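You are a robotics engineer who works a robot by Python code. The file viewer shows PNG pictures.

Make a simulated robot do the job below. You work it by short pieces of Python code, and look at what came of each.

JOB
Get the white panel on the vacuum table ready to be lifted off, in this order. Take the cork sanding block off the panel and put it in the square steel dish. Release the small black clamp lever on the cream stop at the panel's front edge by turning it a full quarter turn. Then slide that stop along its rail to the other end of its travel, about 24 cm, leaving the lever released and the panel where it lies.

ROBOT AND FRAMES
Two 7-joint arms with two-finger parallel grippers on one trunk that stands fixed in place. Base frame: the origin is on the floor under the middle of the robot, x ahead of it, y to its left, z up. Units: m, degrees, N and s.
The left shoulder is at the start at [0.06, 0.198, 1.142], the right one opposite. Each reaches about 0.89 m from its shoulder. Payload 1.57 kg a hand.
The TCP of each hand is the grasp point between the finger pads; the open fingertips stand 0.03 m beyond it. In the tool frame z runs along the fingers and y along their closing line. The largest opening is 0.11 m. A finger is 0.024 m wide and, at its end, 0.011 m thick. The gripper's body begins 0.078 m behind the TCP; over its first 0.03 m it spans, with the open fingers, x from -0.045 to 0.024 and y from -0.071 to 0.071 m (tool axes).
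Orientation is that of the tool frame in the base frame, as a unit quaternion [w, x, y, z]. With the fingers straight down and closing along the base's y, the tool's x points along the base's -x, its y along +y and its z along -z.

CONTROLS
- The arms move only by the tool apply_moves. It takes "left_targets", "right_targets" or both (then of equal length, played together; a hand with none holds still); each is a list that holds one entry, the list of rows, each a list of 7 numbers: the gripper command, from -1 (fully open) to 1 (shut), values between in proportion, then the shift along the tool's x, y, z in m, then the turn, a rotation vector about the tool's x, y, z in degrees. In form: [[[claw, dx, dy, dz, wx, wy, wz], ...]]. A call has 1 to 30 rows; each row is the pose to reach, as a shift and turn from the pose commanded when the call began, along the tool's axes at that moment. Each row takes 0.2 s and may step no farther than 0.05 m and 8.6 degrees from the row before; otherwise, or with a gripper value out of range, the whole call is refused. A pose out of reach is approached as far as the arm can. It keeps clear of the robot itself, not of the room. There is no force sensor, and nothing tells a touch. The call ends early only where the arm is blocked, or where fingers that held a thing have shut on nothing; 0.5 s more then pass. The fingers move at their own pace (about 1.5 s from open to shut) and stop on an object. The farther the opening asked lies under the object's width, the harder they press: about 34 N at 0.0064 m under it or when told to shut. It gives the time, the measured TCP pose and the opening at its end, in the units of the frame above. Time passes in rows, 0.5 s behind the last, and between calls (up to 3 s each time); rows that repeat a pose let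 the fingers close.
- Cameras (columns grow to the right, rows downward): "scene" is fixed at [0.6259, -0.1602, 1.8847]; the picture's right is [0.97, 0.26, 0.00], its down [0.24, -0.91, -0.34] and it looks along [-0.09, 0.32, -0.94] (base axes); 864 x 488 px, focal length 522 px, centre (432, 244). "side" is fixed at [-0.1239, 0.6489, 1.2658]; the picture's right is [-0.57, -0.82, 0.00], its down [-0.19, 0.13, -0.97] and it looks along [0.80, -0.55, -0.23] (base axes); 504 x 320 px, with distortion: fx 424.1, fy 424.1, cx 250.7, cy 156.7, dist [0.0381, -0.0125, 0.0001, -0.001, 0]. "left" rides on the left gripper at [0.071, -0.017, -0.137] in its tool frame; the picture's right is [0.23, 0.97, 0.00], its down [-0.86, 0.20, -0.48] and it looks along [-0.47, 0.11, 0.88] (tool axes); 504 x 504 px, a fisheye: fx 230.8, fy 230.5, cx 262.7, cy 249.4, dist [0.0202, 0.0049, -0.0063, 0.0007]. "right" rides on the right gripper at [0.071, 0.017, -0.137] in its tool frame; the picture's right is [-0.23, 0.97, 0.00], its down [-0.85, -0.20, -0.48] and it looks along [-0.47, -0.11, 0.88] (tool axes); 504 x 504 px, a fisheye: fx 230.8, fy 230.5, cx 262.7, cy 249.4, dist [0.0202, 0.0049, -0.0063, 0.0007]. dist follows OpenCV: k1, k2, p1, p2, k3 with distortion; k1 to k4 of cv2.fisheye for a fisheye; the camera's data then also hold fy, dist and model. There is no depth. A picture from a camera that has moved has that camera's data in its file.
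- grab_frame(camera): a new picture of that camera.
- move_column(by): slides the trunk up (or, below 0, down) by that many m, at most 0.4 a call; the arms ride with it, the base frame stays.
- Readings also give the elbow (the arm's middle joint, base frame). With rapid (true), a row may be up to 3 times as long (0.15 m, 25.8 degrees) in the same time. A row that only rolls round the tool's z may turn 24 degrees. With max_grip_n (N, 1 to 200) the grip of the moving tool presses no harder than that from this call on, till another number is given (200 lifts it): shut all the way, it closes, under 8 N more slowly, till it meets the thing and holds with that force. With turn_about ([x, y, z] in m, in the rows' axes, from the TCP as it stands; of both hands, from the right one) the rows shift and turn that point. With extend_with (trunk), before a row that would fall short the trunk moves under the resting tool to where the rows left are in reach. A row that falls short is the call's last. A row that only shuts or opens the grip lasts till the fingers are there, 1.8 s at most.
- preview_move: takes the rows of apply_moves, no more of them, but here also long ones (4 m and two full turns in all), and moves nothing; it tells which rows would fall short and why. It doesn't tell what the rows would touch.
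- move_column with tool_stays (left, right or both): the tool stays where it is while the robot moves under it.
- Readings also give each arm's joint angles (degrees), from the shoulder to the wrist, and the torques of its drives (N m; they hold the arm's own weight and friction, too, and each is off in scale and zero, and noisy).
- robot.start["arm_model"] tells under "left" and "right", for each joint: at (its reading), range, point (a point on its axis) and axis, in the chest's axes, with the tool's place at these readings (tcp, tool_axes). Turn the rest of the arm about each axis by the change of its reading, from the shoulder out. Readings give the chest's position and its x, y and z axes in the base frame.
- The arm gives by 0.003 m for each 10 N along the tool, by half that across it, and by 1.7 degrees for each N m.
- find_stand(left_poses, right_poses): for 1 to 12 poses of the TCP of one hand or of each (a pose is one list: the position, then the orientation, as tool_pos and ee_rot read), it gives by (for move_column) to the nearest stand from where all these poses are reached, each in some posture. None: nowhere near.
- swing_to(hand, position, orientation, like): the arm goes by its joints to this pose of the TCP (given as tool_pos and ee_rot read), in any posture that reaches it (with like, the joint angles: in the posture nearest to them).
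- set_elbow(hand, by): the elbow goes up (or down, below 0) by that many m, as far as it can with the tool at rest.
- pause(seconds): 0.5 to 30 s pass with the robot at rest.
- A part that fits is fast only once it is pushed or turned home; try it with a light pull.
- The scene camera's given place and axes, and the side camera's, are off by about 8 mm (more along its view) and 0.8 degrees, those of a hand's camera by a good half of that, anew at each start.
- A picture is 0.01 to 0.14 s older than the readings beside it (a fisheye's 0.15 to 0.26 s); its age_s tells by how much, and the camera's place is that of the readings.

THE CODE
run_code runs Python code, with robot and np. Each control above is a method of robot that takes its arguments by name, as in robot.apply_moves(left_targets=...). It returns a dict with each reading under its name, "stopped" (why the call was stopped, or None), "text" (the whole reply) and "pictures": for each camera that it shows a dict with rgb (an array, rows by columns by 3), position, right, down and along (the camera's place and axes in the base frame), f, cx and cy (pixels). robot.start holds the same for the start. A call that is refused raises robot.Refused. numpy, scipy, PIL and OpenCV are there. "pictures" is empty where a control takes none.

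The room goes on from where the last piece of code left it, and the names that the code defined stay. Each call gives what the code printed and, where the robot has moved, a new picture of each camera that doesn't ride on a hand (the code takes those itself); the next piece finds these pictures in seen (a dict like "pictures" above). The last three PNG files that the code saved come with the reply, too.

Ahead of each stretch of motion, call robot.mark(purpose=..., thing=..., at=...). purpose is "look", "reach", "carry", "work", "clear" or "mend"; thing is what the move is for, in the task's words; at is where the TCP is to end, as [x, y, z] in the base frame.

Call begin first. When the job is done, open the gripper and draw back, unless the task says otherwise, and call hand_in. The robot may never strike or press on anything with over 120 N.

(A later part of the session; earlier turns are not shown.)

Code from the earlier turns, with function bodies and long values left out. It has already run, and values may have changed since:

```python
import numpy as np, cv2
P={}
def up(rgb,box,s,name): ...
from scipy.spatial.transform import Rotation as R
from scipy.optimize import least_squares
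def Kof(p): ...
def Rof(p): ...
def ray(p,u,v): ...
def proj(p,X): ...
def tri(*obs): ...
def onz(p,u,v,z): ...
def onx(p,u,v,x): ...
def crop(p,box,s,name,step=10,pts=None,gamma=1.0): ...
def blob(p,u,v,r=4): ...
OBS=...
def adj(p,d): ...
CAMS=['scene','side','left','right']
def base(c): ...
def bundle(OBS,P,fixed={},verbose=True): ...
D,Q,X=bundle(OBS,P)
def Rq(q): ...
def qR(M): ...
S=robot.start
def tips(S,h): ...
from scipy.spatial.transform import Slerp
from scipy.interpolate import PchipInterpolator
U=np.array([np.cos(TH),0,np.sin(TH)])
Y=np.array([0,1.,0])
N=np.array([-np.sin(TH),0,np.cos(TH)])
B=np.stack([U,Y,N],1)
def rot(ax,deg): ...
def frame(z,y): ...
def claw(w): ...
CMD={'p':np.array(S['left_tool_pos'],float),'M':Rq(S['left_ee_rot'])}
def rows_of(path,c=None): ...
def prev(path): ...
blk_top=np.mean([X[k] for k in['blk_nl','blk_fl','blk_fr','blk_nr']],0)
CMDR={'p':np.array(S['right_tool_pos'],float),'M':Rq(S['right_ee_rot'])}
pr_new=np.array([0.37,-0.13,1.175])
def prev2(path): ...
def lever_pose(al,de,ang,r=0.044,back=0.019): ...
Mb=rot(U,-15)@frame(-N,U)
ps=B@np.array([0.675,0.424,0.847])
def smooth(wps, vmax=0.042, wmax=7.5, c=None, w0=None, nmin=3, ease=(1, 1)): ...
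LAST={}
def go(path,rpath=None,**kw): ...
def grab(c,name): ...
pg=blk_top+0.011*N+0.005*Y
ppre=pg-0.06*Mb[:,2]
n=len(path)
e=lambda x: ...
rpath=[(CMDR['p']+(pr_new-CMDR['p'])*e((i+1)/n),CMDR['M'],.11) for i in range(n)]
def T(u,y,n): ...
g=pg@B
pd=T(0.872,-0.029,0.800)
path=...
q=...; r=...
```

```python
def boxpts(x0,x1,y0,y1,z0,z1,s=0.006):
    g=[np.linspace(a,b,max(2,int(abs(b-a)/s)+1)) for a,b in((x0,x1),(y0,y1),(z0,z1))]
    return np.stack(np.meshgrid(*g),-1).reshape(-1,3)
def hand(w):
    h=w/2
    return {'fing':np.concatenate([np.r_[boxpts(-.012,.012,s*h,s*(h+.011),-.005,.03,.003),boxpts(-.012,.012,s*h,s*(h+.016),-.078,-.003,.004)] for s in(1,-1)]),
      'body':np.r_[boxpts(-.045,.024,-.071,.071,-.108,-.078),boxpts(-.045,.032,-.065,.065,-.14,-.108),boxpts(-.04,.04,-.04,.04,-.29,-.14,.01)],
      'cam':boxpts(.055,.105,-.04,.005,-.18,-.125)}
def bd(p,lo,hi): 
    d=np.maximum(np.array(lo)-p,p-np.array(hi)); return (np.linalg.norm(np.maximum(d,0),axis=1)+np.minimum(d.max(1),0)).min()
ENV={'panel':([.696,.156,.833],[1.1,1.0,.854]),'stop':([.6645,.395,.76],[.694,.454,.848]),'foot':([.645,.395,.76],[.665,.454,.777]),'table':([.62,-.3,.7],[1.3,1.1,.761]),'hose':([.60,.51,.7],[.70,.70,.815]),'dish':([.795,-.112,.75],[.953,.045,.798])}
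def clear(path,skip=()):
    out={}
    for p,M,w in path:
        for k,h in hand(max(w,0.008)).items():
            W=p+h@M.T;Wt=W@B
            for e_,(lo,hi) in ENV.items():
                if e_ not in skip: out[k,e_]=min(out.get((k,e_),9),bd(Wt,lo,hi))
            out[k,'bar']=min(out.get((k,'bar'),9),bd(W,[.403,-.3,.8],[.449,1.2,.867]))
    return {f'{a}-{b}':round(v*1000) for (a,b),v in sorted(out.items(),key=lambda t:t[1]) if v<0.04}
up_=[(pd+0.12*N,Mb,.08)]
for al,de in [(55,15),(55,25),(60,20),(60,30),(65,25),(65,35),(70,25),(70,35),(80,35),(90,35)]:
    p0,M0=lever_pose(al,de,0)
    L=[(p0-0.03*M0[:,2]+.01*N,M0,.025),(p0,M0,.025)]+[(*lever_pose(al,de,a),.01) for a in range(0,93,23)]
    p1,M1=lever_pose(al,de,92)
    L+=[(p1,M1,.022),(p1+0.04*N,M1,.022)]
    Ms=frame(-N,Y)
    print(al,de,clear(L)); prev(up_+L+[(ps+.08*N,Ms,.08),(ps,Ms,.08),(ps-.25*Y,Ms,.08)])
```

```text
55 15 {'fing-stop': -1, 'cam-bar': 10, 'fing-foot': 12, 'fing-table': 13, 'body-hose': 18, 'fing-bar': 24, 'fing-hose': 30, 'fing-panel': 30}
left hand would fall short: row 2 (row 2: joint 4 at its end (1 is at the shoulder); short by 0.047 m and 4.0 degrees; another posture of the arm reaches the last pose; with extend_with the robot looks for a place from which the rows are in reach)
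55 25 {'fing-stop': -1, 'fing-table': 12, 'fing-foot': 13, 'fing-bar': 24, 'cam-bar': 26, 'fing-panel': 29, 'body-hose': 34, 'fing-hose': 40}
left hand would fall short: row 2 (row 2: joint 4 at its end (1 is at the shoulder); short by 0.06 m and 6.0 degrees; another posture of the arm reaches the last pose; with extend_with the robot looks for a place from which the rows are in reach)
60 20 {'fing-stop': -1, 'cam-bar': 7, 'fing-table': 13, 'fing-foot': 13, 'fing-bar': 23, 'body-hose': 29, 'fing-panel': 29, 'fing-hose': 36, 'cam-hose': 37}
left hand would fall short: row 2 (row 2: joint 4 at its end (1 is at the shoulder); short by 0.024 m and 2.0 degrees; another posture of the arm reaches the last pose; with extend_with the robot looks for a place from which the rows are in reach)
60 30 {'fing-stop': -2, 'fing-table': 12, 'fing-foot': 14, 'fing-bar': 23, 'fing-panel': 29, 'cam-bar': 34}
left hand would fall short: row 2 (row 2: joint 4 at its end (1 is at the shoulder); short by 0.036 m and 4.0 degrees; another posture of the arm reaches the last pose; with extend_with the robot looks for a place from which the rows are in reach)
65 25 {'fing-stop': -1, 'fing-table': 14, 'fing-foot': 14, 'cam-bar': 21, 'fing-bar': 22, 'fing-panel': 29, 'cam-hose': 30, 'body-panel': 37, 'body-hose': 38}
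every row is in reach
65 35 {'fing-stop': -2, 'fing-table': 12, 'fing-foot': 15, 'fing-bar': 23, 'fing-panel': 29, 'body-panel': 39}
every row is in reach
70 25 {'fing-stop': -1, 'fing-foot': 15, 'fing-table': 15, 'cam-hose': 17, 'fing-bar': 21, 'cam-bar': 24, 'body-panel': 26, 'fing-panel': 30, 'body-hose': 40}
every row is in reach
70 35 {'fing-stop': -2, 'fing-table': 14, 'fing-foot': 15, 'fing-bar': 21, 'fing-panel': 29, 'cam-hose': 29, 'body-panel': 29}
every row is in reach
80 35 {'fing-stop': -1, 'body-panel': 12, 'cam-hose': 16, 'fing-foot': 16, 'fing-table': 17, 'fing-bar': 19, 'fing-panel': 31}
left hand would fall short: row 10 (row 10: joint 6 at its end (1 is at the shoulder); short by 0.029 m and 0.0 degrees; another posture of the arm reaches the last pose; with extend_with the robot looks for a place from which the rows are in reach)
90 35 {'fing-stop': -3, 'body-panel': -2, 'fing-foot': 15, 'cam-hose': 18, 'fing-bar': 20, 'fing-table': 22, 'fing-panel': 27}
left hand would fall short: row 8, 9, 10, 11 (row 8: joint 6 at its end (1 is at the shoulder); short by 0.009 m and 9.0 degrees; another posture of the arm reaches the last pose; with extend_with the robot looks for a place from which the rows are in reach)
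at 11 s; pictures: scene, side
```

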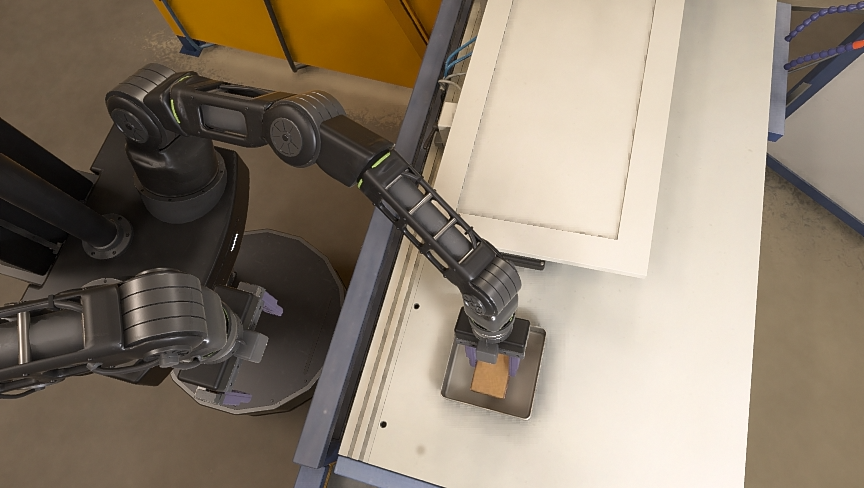

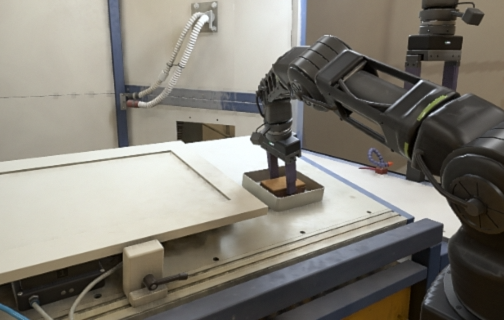

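```python
AL,DE=67,33
hub=T(0.638,0.4238,0.7985)
p0,M0=lever_pose(AL,DE,0,r=0.05)
ppre=p0-0.028*M0[:,2]+.012*N
path1=[(pd,Mb,.082)]+smooth([(pd+0.04*N+.003*Y,Mb,.082),(T(.862,-.008,.88),Mb,.082)],vmax=.035,w0=.082)
c1={'p':path1[-1][0],'M':Mb,'w':.082}
sl=Slerp([0,1],R.from_matrix([Mb,M0]))
path2=smooth([(T(.76,.13,.925),sl(.3).as_matrix(),.06),(T(.63,.29,.90),sl(.75).as_matrix(),.028),(ppre,M0,.024)],c=c1)
print(len(path1),len(path2),ppre@B,clear(path1),clear(path2))
r=prev(path1+path2)
if 'every row' in r['text']:
    robot.mark(purpose='clear',thing='cork sanding block',at=[float(a) for a in c1['p']])
    r=go(path1)
    if not r['stopped']:
        robot.mark(purpose='reach',thing='black clamp lever',at=[float(a) for a in p0])
        r=go(path2)
    q=grab('left','left_4'); crop(q,(170,110,370,290),6,'a.png',pts=proj(q,np.array([X[k] for k in X])),gamma=.8)
    q=grab('side','side_4'); crop(q,(110,200,230,315),8,'c.png',pts=proj(q,tips(r,'left')))
```

```text
6 14 [0.61963564 0.35023688 0.84678402] {'fing-dish': -24, 'fing-table': 7} {'fing-stop': 25, 'fing-panel': 32}
every row is in reach
clock: 12.7
left_tool_pos: [0.6779, -0.0084, 1.0296]
left_ee_rot: [0.159, 0.706, 0.689, -0.025]
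left_gripper_width: 0.0823
left_joint angles: [-5.6, 56.6, 23.7, 56.3, -30.8, 63.5, -63.0]
left_joint torques: [-9.31, -16.22, 5.71, -5.17, 0.25, -0.35, -0.01]
left_elbow: [0.3334, 0.2071, 1.2898]
right_tool_pos: [0.373, -0.131, 1.1753]
right_ee_rot: [0.001, 0.0, 1.0, 0.001]
right_gripper_width: 0.1099
right_joint angles: [-17.9, -3.3, 8.9, 111.9, -17.6, 81.1, 31.0]
right_joint torques: [-2.43, -6.16, 2.68, -6.6, 0.02, -0.09, 0.06]
right_elbow: [0.0743, -0.2952, 1.437]
left joints allow a turn about the tool's z of: [120.0, -260.0]
trunk travel left (down, up): [-0.59, 0.0]
chest position: [0.0012, -0.0005, 1.1417]
chest axes: [[1.0, 0.0, -0.0017], [0.0, 1.0, 0.0003], [0.0017, -0.0003, 1.0]]
err (u,y,n) mm [-0.1 -0.4  1.3] deg [-0.02  0.03  0.05]
clock: 15.9
left_tool_pos: [0.4453, 0.3516, 0.9489]
left_ee_rot: [0.047, 0.585, 0.707, 0.394]
left_gripper_width: 0.0238
left_joint angles: [7.5, 14.3, -0.7, 145.8, -124.3, 48.9, 22.4]
left_joint torques: [-4.02, -7.41, 2.51, -3.65, -0.34, 0.95, 0.02]
left_elbow: [0.1681, 0.3132, 1.408]
right_tool_pos: [0.3726, -0.1301, 1.1738]
right_ee_rot: [0.001, 0.0, 1.0, 0.001]
right_gripper_width: 0.1099
right_joint angles: [-17.9, -3.2, 8.9, 111.8, -17.6, 81.0, 31.0]
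right_joint torques: [-2.34, -5.66, 2.55, -7.27, 0.04, 0.04, 0.03]
right_elbow: [0.0769, -0.2987, 1.4363]
left joints allow a turn about the tool's z of: [200.0, -150.0]
trunk travel left (down, up): [-0.59, 0.0]
chest position: [0.0031, 0.0009, 1.1417]
chest axes: [[1.0, 0.0001, -0.0011], [-0.0001, 1.0, -0.0003], [0.0011, 0.0003, 1.0]]
err (u,y,n) mm [-1.5  1.4 -0.3] deg [-0.06  0.08  0.27]
at 16 s; pictures: scene, side, a.png, c.png
```

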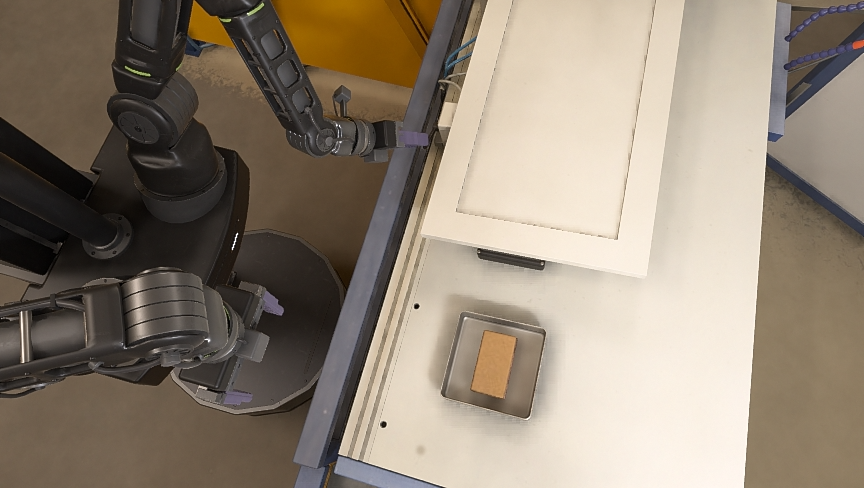

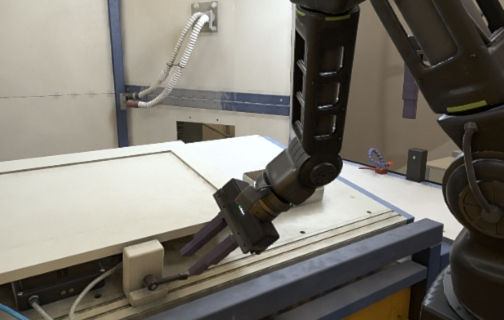

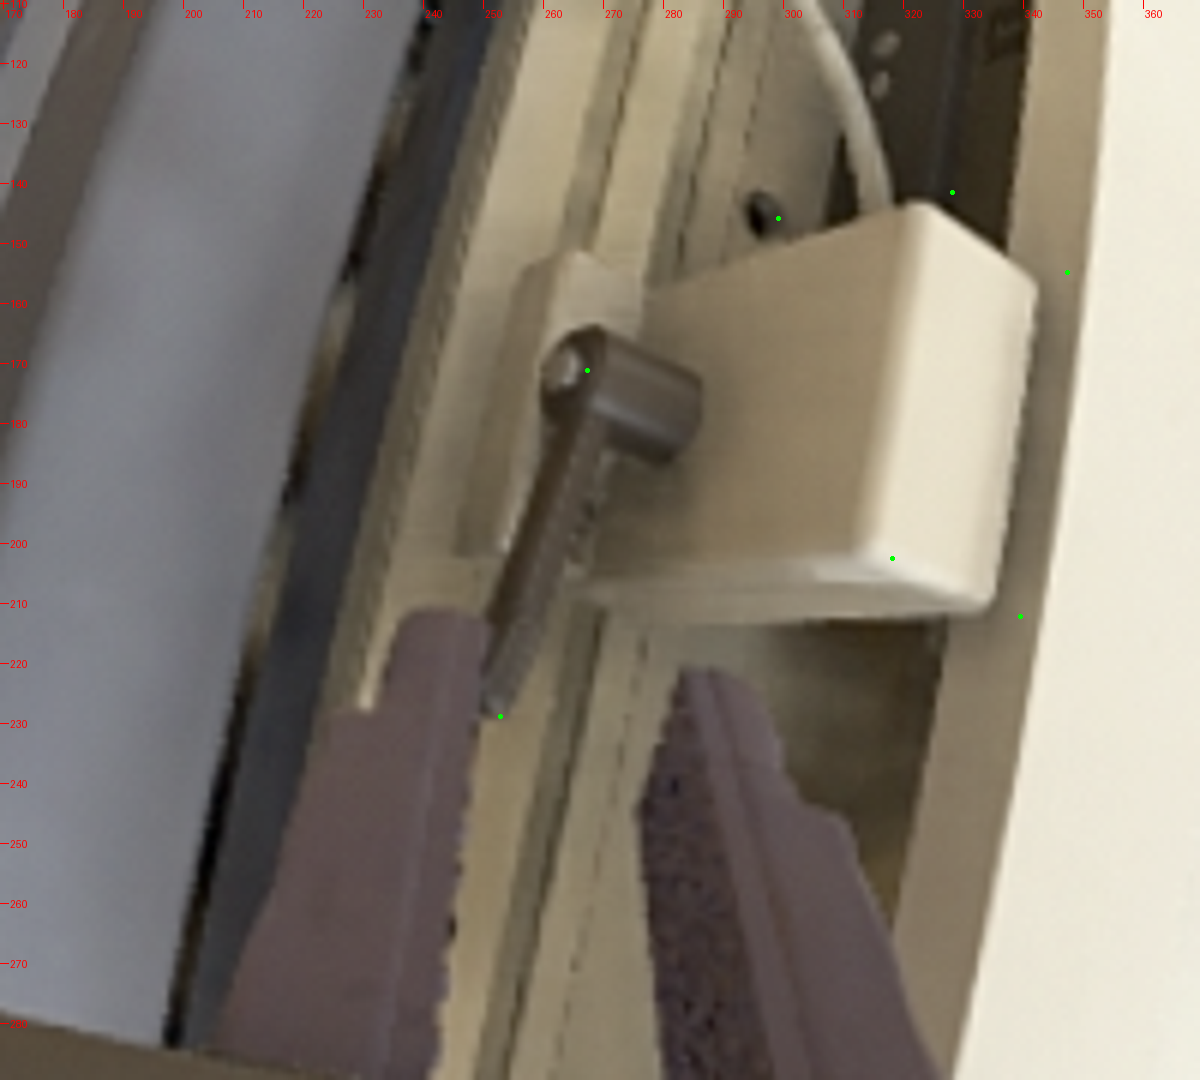

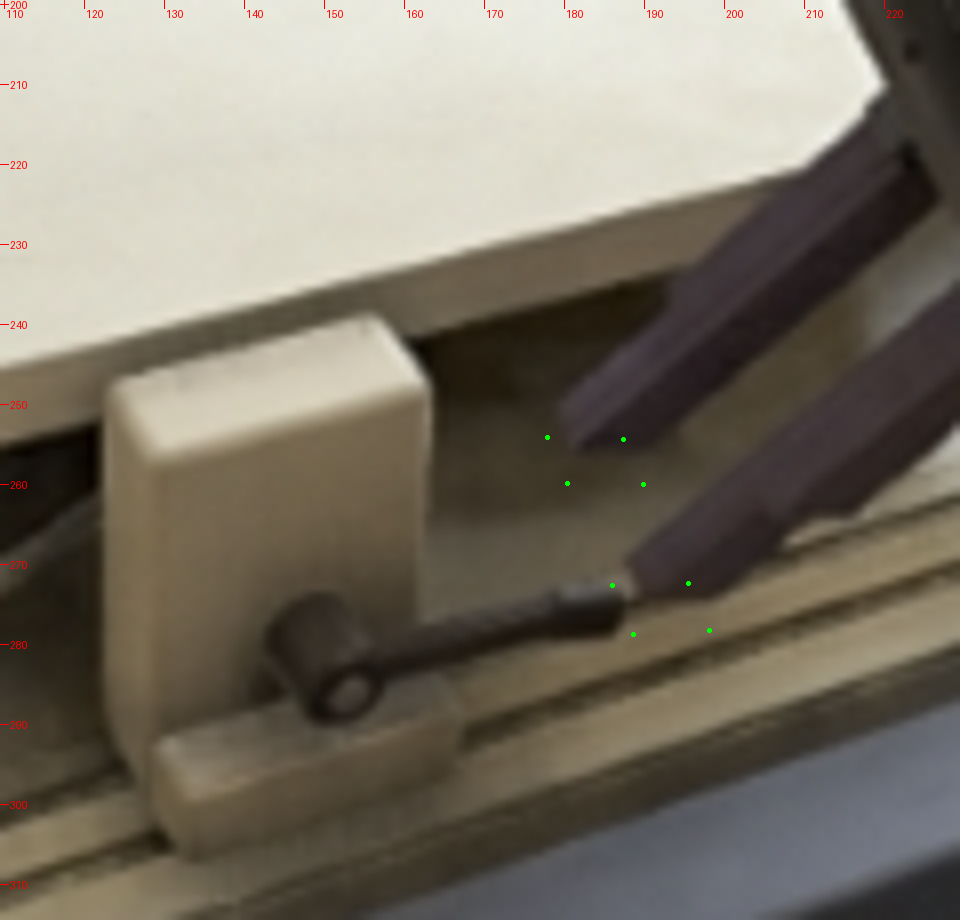

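```python
r4=LAST['r']
OBS['hub']['left_4']=(263.3,170.5)
OBS['tip']['left_4']=(250.5,227.5)
OBS['hA']['left_4']=blob(P['left_4'],296.3,145.3,5)
OBS['st_nl']['left_4']=(322,142.5)
OBS['st_fl']['left_4']=(342.5,156)
OBS['st_nr']['left_4']=(314,203.5)
OBS['st_fr']['left_4']=(334.5,211)
OBS['blk_nl']['left_1']=(243,153.5);OBS['blk_fl']['left_1']=(310,169);OBS['blk_nr']['left_1']=(226.5,244);OBS['blk_fr']['left_1']=(277,255.3);OBS['blk_nl_b']['left_1']=(245.5,143.7)
OBS['pin_nr']['left_1']=(184.3,268.5)
OBS['hD']['right_1']=blob(P['right_1'],257.3,257);OBS['hB']['right_1']=blob(P['right_1'],439.7,218.7,3);OBS['pan_nr']['right_1']=(423,234.3)
def pose(S,h): return np.array(S[h+'_tool_pos']),Rq(S[h+'_ee_rot']),S[h+'_gripper_width']
FT=[('side',pose(S,'left'),1,(210.5,157.3)),('side',pose(S,'left'),-1,(289.5,146)),('side',pose(S,'right'),1,(339,124)),('side',pose(S,'right'),-1,(383.5,118.7)),
    ('side',pose(r4,'left'),1,(184.5,253.3)),('side',pose(r4,'left'),-1,(193,271.7)),('scene',pose(S,'left'),-1,(311,91.5)),('scene',pose(S,'left'),1,(334.5,33.5))]
FC=[('left',pose(S,'left'),-1,(196.5,201)),('left',pose(S,'left'),1,(333,232.5)),('left_4',pose(r4,'left'),-1,(251.5,213)),('left_4',pose(r4,'left'),1,(283,220.5))]
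def bundle2(verbose=True):
    ks=list(OBS); used=sorted({c for k in OBS for c in OBS[k]})
    X0=np.array([tri(*[(P[c],*uv) for c,uv in OBS[k].items()])[0] for k in ks])
    sig={'scene':[.005,.005,.008]+[np.radians(.5)]*3,'side':[.005,.005,.008]+[np.radians(.5)]*3,'left':[.003]*3+[np.radians(.3)]*3,'right':[.003]*3+[np.radians(.3)]*3}
    def f(x):
        D={c:x[6*i:6*i+6] for i,c in enumerate(CAMS)}
        Q={c:adj(P[c],D[base(c)]) for c in used}
        r=[D[c]/sig[c] for c in CAMS]; L,xo,go_=x[24:27]
        r.append(np.array([(L-.028)/.002,(xo-.011)/.001,go_/.001]))
        for c,(p,M,w),s,uv in FT: r.append((proj(Q[c],p+M@[0,s*(w/2+.0055),L])[0]-uv)/.8)
        for c,(p,M,w),s,uv in FC: r.append((proj(Q[c],p+M@[xo,s*(w/2+go_),L])[0]-uv)/.6)
        X=dict(zip(ks,x[27:].reshape(-1,3)))
        for k in OBS:
            for c,uv in OBS[k].items(): r.append((proj(Q[c],X[k])[0]-uv)/(0.45 if k[0]=='h' else 0.9))
        return np.concatenate(r)
    s=least_squares(f,np.r_[np.zeros(24),.028,.011,0,X0.ravel()],loss='soft_l1',x_scale=0.01)
    D={c:s.x[6*i:6*i+6] for i,c in enumerate(CAMS)}
    Q={c:adj(P[c],D[base(c)]) for c in P}
    X=dict(zip(ks,s.x[27:].reshape(-1,3)))
    print(s.x[24:27], s.fun[27:27+24].round(1))
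    for c in CAMS: print(c,(D[c][:3]*1000).round(1),np.degrees(D[c][3:]).round(2))
    for k in X: print(k,np.round(X[k]@B,4),{c:round(float(np.linalg.norm(proj(Q[c],X[k])[0]-uv)),1) for c,uv in OBS[k].items()})
    return D,Q,X
D,Q,X=bundle2()
crop(Q['left_4'],(230,150,310,240),12,'a.png',gamma=.7,pts=proj(Q['left_4'],np.array([X[k] for k in X])))
crop(Q['left_4'],(0,0,504,504),2,'b.png',step=50)
```

```text
[0.02842202 0.01094193 0.00098243] [-0.   0.4 -0.8 -0.8  0.2 -0.3  0.7 -0.8  0.7  0.   0.2 -0.1  0.6  0.
  0.5  0.4  0.2  0.8 -0.6  0.5 -1.8 -1.2 -0.6 -1.4]
scene [3.  1.9 7.8] [-0.71  0.01  0.05]
side [-0.2  2.  -2.9] [-0.29  0.18  0.03]
left [-2.7  1.4 -1.8] [ 0.28  0.81 -0.39]
right [-1.3 -3.1  1.4] [ 0.34 -0.17 -0.15]
blk_nl [0.8045 0.4062 0.8723] {'scene': 0.0, 'side': 0.7, 'right': 0.2, 'left_1': 0.3}
blk_fl [0.8641 0.4073 0.8712] {'scene': 0.0, 'side': 0.1, 'right': 0.1, 'left_1': 0.1}
blk_fr [0.8654 0.2986 0.8709] {'scene': 0.2, 'side': 0.3, 'left_1': 0.2}
blk_nr [0.8061 0.2985 0.8705] {'scene': 0.3, 'side': 0.3, 'left_1': 0.2}
blk_nl_b [0.8032 0.4065 0.8449] {'side': 0.2, 'right': 0.2, 'left_1': 0.2}
blk_nr_b [0.8041 0.2996 0.8451] {'scene': 0.0, 'side': 0.0}
st_nl [0.6616 0.4559 0.8413] {'scene': 0.4, 'side': 1.4, 'left': 0.3, 'right': 0.7, 'left_4': 0.8}
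st_nr [0.6628 0.3966 0.8413] {'scene': 0.5, 'side': 0.4, 'left': 0.2, 'right': 0.8, 'left_4': 0.1}
st_fl [0.69   0.4561 0.8427] {'side': 0.1, 'left': 0.3, 'right': 0.4, 'left_4': 0.3}
st_fr [0.691  0.3984 0.8414] {'side': 0.7, 'left': 0.7, 'right': 0.3, 'left_4': 0.7}
tip [0.6341 0.3674 0.7949] {'scene': 0.6, 'side': 1.1, 'left': 0.4, 'right': 0.8, 'left_4': 0.8}
hub [0.6351 0.4251 0.7942] {'side': 0.2, 'left': 0.8, 'right': 0.4, 'left_4': 0.4}
hA [0.6956 0.4957 0.7566] {'side': 0.2, 'left': 0.1, 'left_4': 0.2}
hB [0.6963 0.2703 0.7559] {'side': 0.1, 'left': 0.3, 'right': 0.6, 'right_1': 0.7}
hC [0.6992 0.0426 0.7534] {'scene': 0.2, 'side': 0.2, 'left': 0.9, 'right': 0.1}
hD [ 0.6992 -0.1837  0.7516] {'scene': 0.2, 'side': 0.6, 'left': 0.3, 'right_1': 0.5}
pan_nr [0.6951 0.1571 0.8458] {'scene': 0.5, 'side': 1.1, 'right_1': 2.1}
pin_nr [0.7506 0.2136 0.8494] {'scene': 0.1, 'side': 0.1, 'left_1': 0.1}
pin_fr [1.0392 0.2143 0.8445] {'scene': 0.0, 'side': 0.0}
d_nl [0.7963 0.0435 0.7915] {'scene': 0.7, 'side': 1.7}
d_fl [0.9483 0.0448 0.7927] {'scene': 0.2, 'side': 0.3}
d_fr [ 0.9507 -0.1097  0.7903] {'scene': 0.2, 'side': 0.3}
d_nr [ 0.7965 -0.11    0.7917] {'scene': 0.0, 'side': 0.0}
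at 16 s; pictures: a.png, b.png
```

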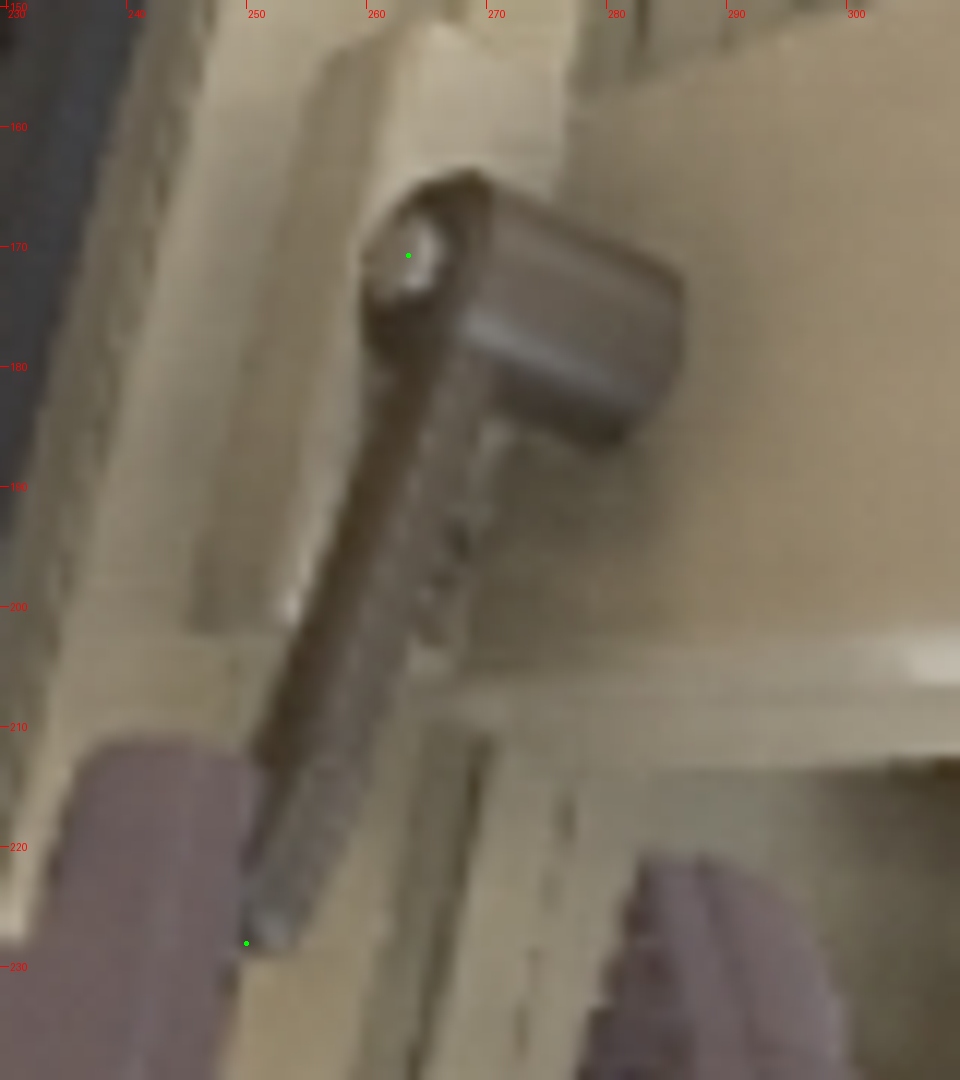

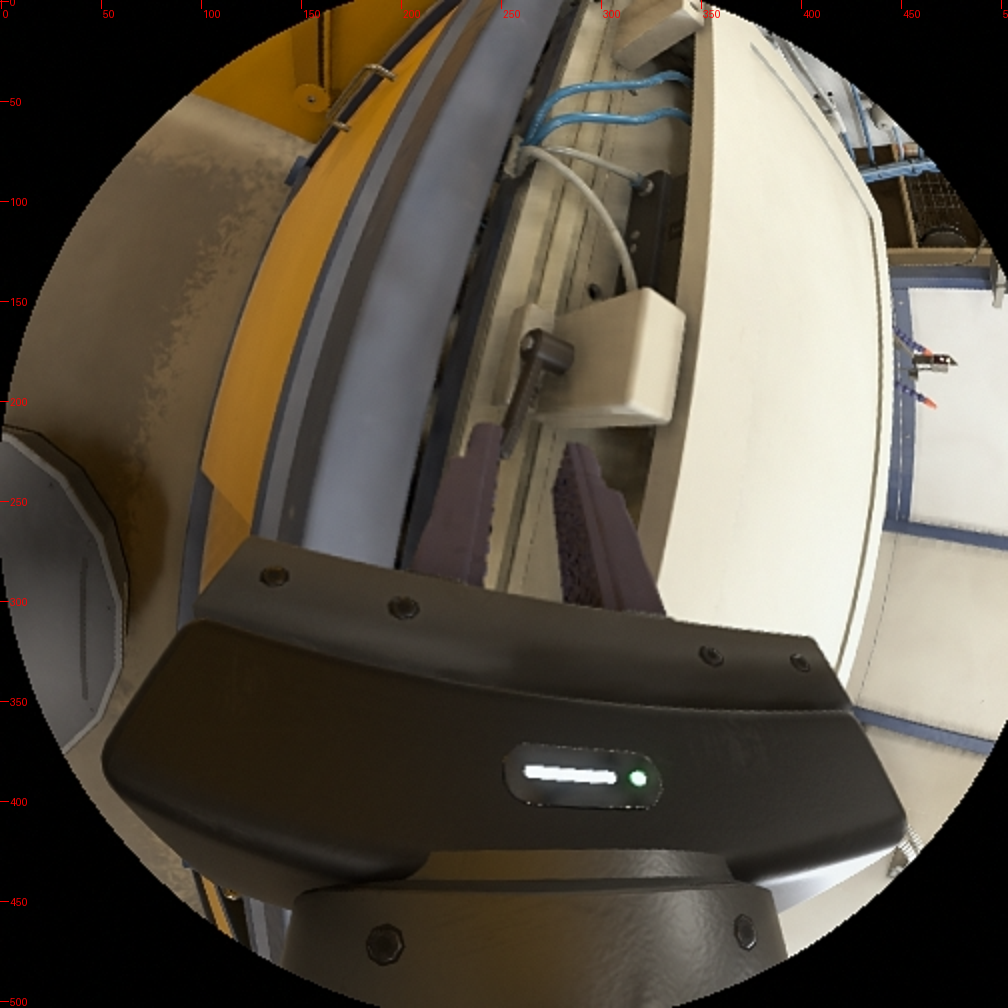

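```python
ENV.update({'panel':([.693,.156,.828],[1.1,1.0,.850]),'stop':([.662,.396,.755],[.691,.456,.843]),'foot':([.642,.396,.755],[.663,.456,.773]),'table':([.62,-.3,.7],[1.3,1.1,.757])})
hub=T(0.6358,0.4253,0.795)
RL,BK=0.048,0.020
p0,M0=lever_pose(AL,DE,0,r=RL,back=BK)
path=smooth([(p0-0.02*M0[:,2],M0,.024),(p0,M0,.024)],vmax=.016)
print(clear(path),len(path))
turn=[(*lever_pose(AL,DE,a,r=RL,back=BK),0.009) for a in range(0,97,8)]
print(clear(turn)); r=prev(path+turn)
robot.mark(purpose='reach',thing='black clamp lever',at=[float(a) for a in p0])
r=go(path+[(p0,M0,0.0)],max_grip_n=25); r5=r
q=grab('left','left_5'); crop(q,(190,110,370,290),6,'a.png',pts=proj(q,np.array([X[k] for k in X])),gamma=.8)
q=grab('side','side_5'); crop(q,(110,200,230,315),8,'c.png',pts=proj(q,tips(r,'left')))
```

```text
{'fing-stop': 6, 'fing-table': 15, 'fing-bar': 16, 'fing-foot': 20, 'fing-panel': 39, 'body-panel': 39} 5
{'fing-stop': 6, 'fing-table': 18, 'fing-foot': 19, 'fing-bar': 24, 'cam-bar': 34, 'fing-panel': 37, 'cam-hose': 37, 'body-panel': 39}
every row is in reach
clock: 18.3
left_tool_pos: [0.4603, 0.3675, 0.9175]
left_ee_rot: [0.045, 0.59, 0.702, 0.396]
left_gripper_width: 0.0158
left_joint angles: [10.7, 22.0, -2.7, 141.5, -132.7, 49.4, 27.2]
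left_joint torques: [-4.32, -8.64, 2.48, -2.29, 0.07, 0.2, 0.22]
left_elbow: [0.2064, 0.3197, 1.3847]
right_tool_pos: [0.3725, -0.1301, 1.1738]
right_ee_rot: [0.001, 0.0, 1.0, 0.001]
right_gripper_width: 0.1099
right_joint angles: [-17.9, -3.1, 8.9, 111.8, -17.6, 81.0, 31.0]
right_joint torques: [-2.36, -6.14, 2.63, -6.62, 0.01, -0.03, 0.03]
right_elbow: [0.0769, -0.2987, 1.4363]
left joints allow a turn about the tool's z of: [260.0, -150.0]
trunk travel left (down, up): [-0.59, 0.0]
chest position: [0.0029, 0.0009, 1.1418]
chest axes: [[1.0, 0.0, -0.001], [0.0, 1.0, -0.0002], [0.001, 0.0002, 1.0]]
err (u,y,n) mm [-1.1  0.2  2.4] deg [ 0.36  0.31 -0.47]
at 18 s; pictures: scene, side, a.png, c.png
```

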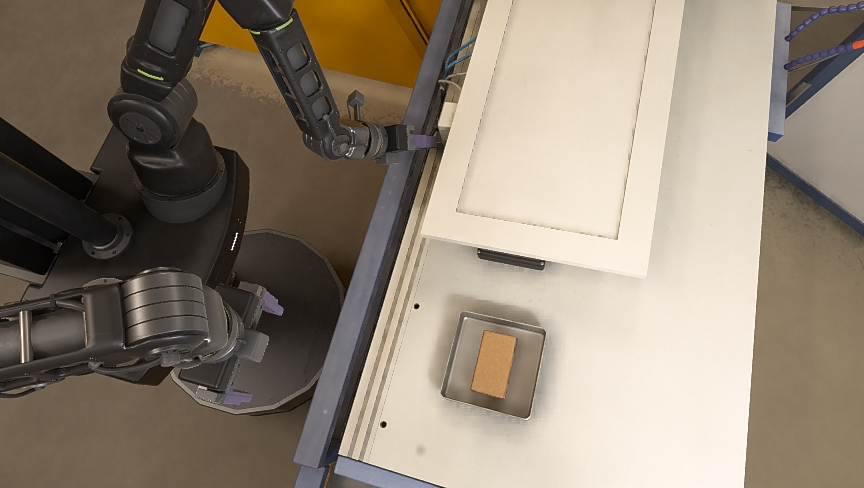

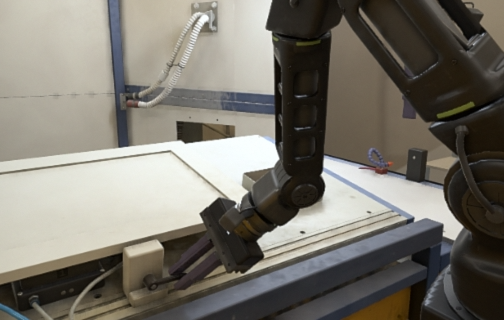

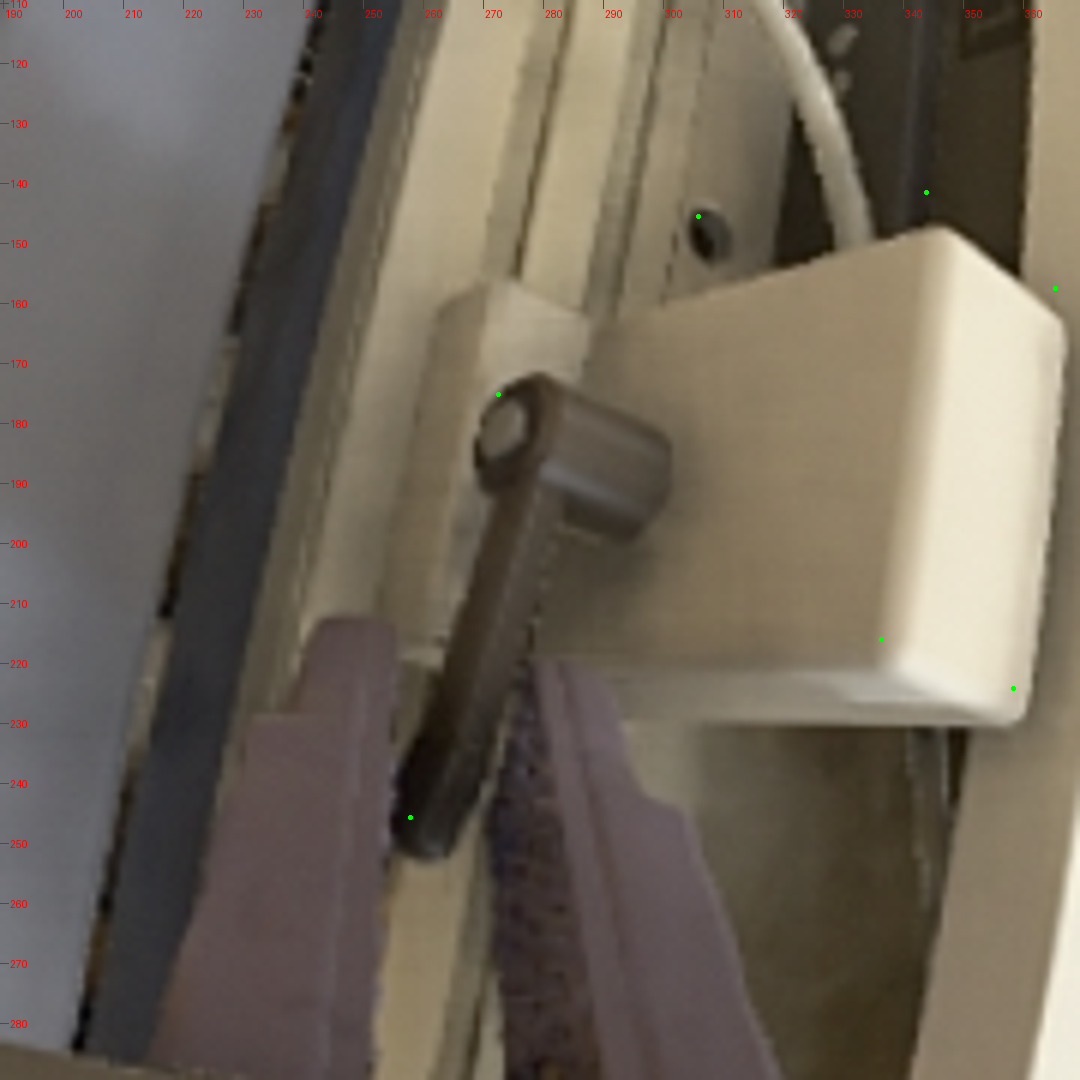

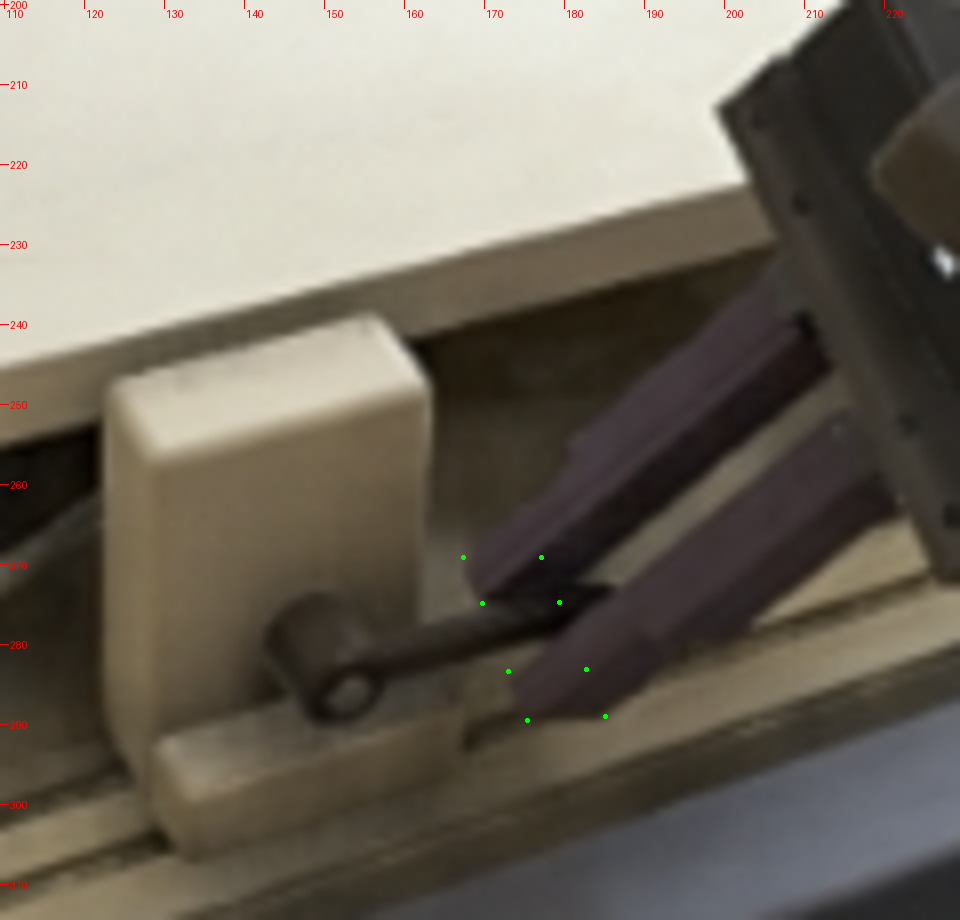

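```python
r=robot.grab_frame(camera='left'); print(r['text'])
q=grab('left','left_6'); crop(q,(220,150,320,270),9,'a.png',pts=np.r_[proj(q,np.array([X[k] for k in X])),proj(q,tips(r5,'left'))],gamma=.6)
for n_ in ['left_4','left_5','left_6']: print({k:v for k,v in P[n_].items() if k in('position','along','right','age_s')})
for n_,rr in [('left',S),('left_4',r4),('left_5',r5),('left_6',r5)]:
    p,M,w=pose(rr,'left'); print(n_,(M.T@(P[n_]['position']-p)).round(4),(M.T@P[n_]['along']).round(4))
q=grab('scene','scene_6'); crop(q,(380,90,480,180),10,'b.png',pts=proj(q,tips(r5,'left')),gamma=.7)
```

```text
taken
{'position': array([0.3376, 0.3434, 1.0611]), 'right': array([0.7003, 0.2003, 0.6851]), 'along': array([ 0.6933,  0.0373, -0.7197]), 'age_s': 0.211}
{'position': array([0.3546, 0.3593, 1.0284]), 'right': array([0.7039, 0.185 , 0.6858]), 'along': array([ 0.6921,  0.039 , -0.7207]), 'age_s': 0.203}
{'position': array([0.3546, 0.3593, 1.0284]), 'right': array([0.7039, 0.185 , 0.6858]), 'along': array([ 0.6921,  0.039 , -0.7207]), 'age_s': 0.203}
left [ 0.0707 -0.0173 -0.1378] [-0.4647  0.1101  0.8786]
left_4 [ 0.0707 -0.0165 -0.1378] [-0.4673  0.1075  0.8776]
left_5 [ 0.0694 -0.0162 -0.1359] [-0.4649  0.1093  0.8785]
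left_6 [ 0.0694 -0.0162 -0.1359] [-0.4649  0.1093  0.8785]
at 18 s; pictures: a.png, b.png
```

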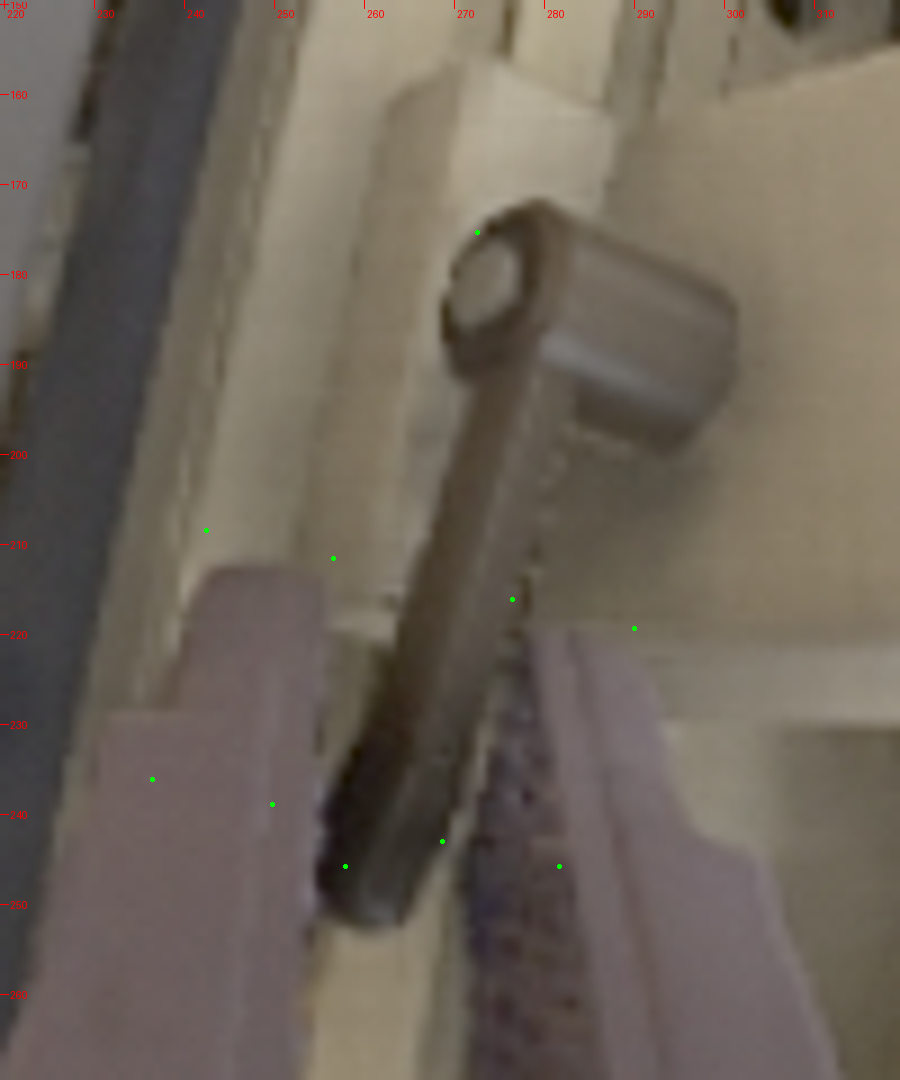

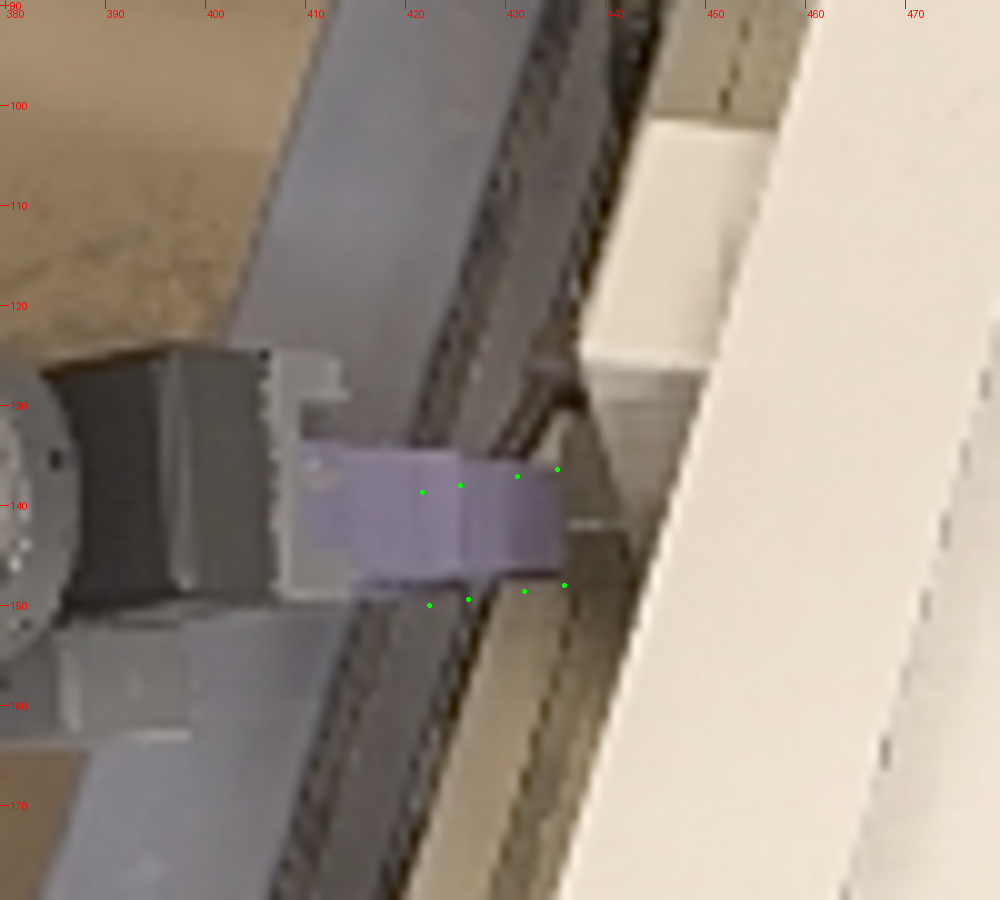

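```python
ob={'hub':(273.7,180.7),'hA':blob(P['left_6'],307.5,148.7,6),'st_nl':(346,146.5),'st_fl':(367.5,162.5),'st_nr':(338,222),'st_fr':(360,230)}
def pnp(q,ob,Xs=None):
    Xs=Xs or X
    s=least_squares(lambda d:np.r_[np.concatenate([(proj(adj(q,d),Xs[k])[0]-uv)/(.4 if k[0]=='h' else 1.) for k,uv in ob.items()]),d[:3]/.002,d[3:]/np.radians(.4)],np.zeros(6),x_scale=.01)
    return adj(q,s.x),s
q6,s=pnp(Q['left_6'],ob); print(s.x[:3]*1000,np.degrees(s.x[3:]),s.fun.round(1))
# where the readings' frame has the hub
def in_read(q,qfit,Xw): return q['position']+Rof(q)@(Rof(qfit).T@(Xw-qfit['position']))
print(in_read(Q['left_6'],q6,X['hub'])@B, in_read(Q['left_6'],q6,X['tip'])@B)
hubc=T(0.636,0.4232,0.7945)
def turned(a):
    Rr=rot(U,-a); return hubc+Rr@(p0-hubc),Rr@M0
v=np.r_[1.5,3.5,5,[6]*12,4.5,2.5,1]; ang=np.cumsum(v)/v.sum()*90
path=[(*turned(a),0.0) for a in ang]
print(clear([(a,b,.016) for a,b,c in path]))
r=prev(path)
if 'every row' in r['text']:
    robot.mark(purpose='work',thing='black clamp lever',at=[float(a) for a in path[-1][0]])
    r=go(path); r7=r
    q=grab('left','left_7'); crop(q,(190,110,370,290),6,'a.png',pts=proj(q,np.array([X[k] for k in X])),gamma=.8)
    q=grab('side','side_7'); crop(q,(100,200,220,315),8,'c.png',pts=proj(q,tips(r,'left')))
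    q=grab('scene','scene_7'); crop(q,(390,70,490,160),10,'b.png',pts=proj(q,tips(r,'left')),gamma=.7)
```

```text
[-0.55459344 -3.46508457  0.48580249] [ 0.31581896 -0.12410306 -0.00263244] [ 0.2 -0.5  0.   0.2 -0.3  0.2 -0.4 -0.1  0.   0.3 -0.1 -0.1 -0.3 -1.7
  0.2  0.8 -0.3 -0. ]
[0.63662789 0.42089227 0.79523145] [0.6354094  0.36323473 0.79618193]
{'fing-stop': 3, 'fing-table': 18, 'fing-foot': 20, 'fing-bar': 21, 'fing-panel': 34}
every row is in reach
clock: 22.4
left_tool_pos: [0.4535, 0.4399, 0.9521]
left_ee_rot: [0.491, 0.483, 0.694, -0.212]
left_gripper_width: 0.0155
left_joint angles: [77.4, 39.7, 28.4, 87.6, -149.4, -71.7, 37.4]
left_joint torques: [-6.48, -18.08, 10.36, -4.24, 2.82, -3.13, 0.36]
left_elbow: [0.1274, 0.4721, 1.2736]
right_tool_pos: [0.3725, -0.1292, 1.1747]
right_ee_rot: [0.001, 0.0, 1.0, 0.0]
right_gripper_width: 0.1099
right_joint angles: [-17.9, -3.3, 8.8, 112.0, -17.6, 81.0, 30.9]
right_joint torques: [-2.33, -5.8, 2.52, -7.32, -0.02, -0.01, 0.05]
right_elbow: [0.0772, -0.2928, 1.4344]
left joints allow a turn about the tool's z of: [220.0, -140.0]
trunk travel left (down, up): [-0.59, 0.0]
chest position: [0.0006, 0.0013, 1.1416]
chest axes: [[1.0, 0.0001, -0.0016], [-0.0001, 1.0, -0.0017], [0.0016, 0.0017, 1.0]]
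err (u,y,n) mm [-1.1  0.8 -2.4] deg [ 0.84 -0.16 -0.48]
at 22 s; pictures: scene, side, a.png, c.png, b.png
```

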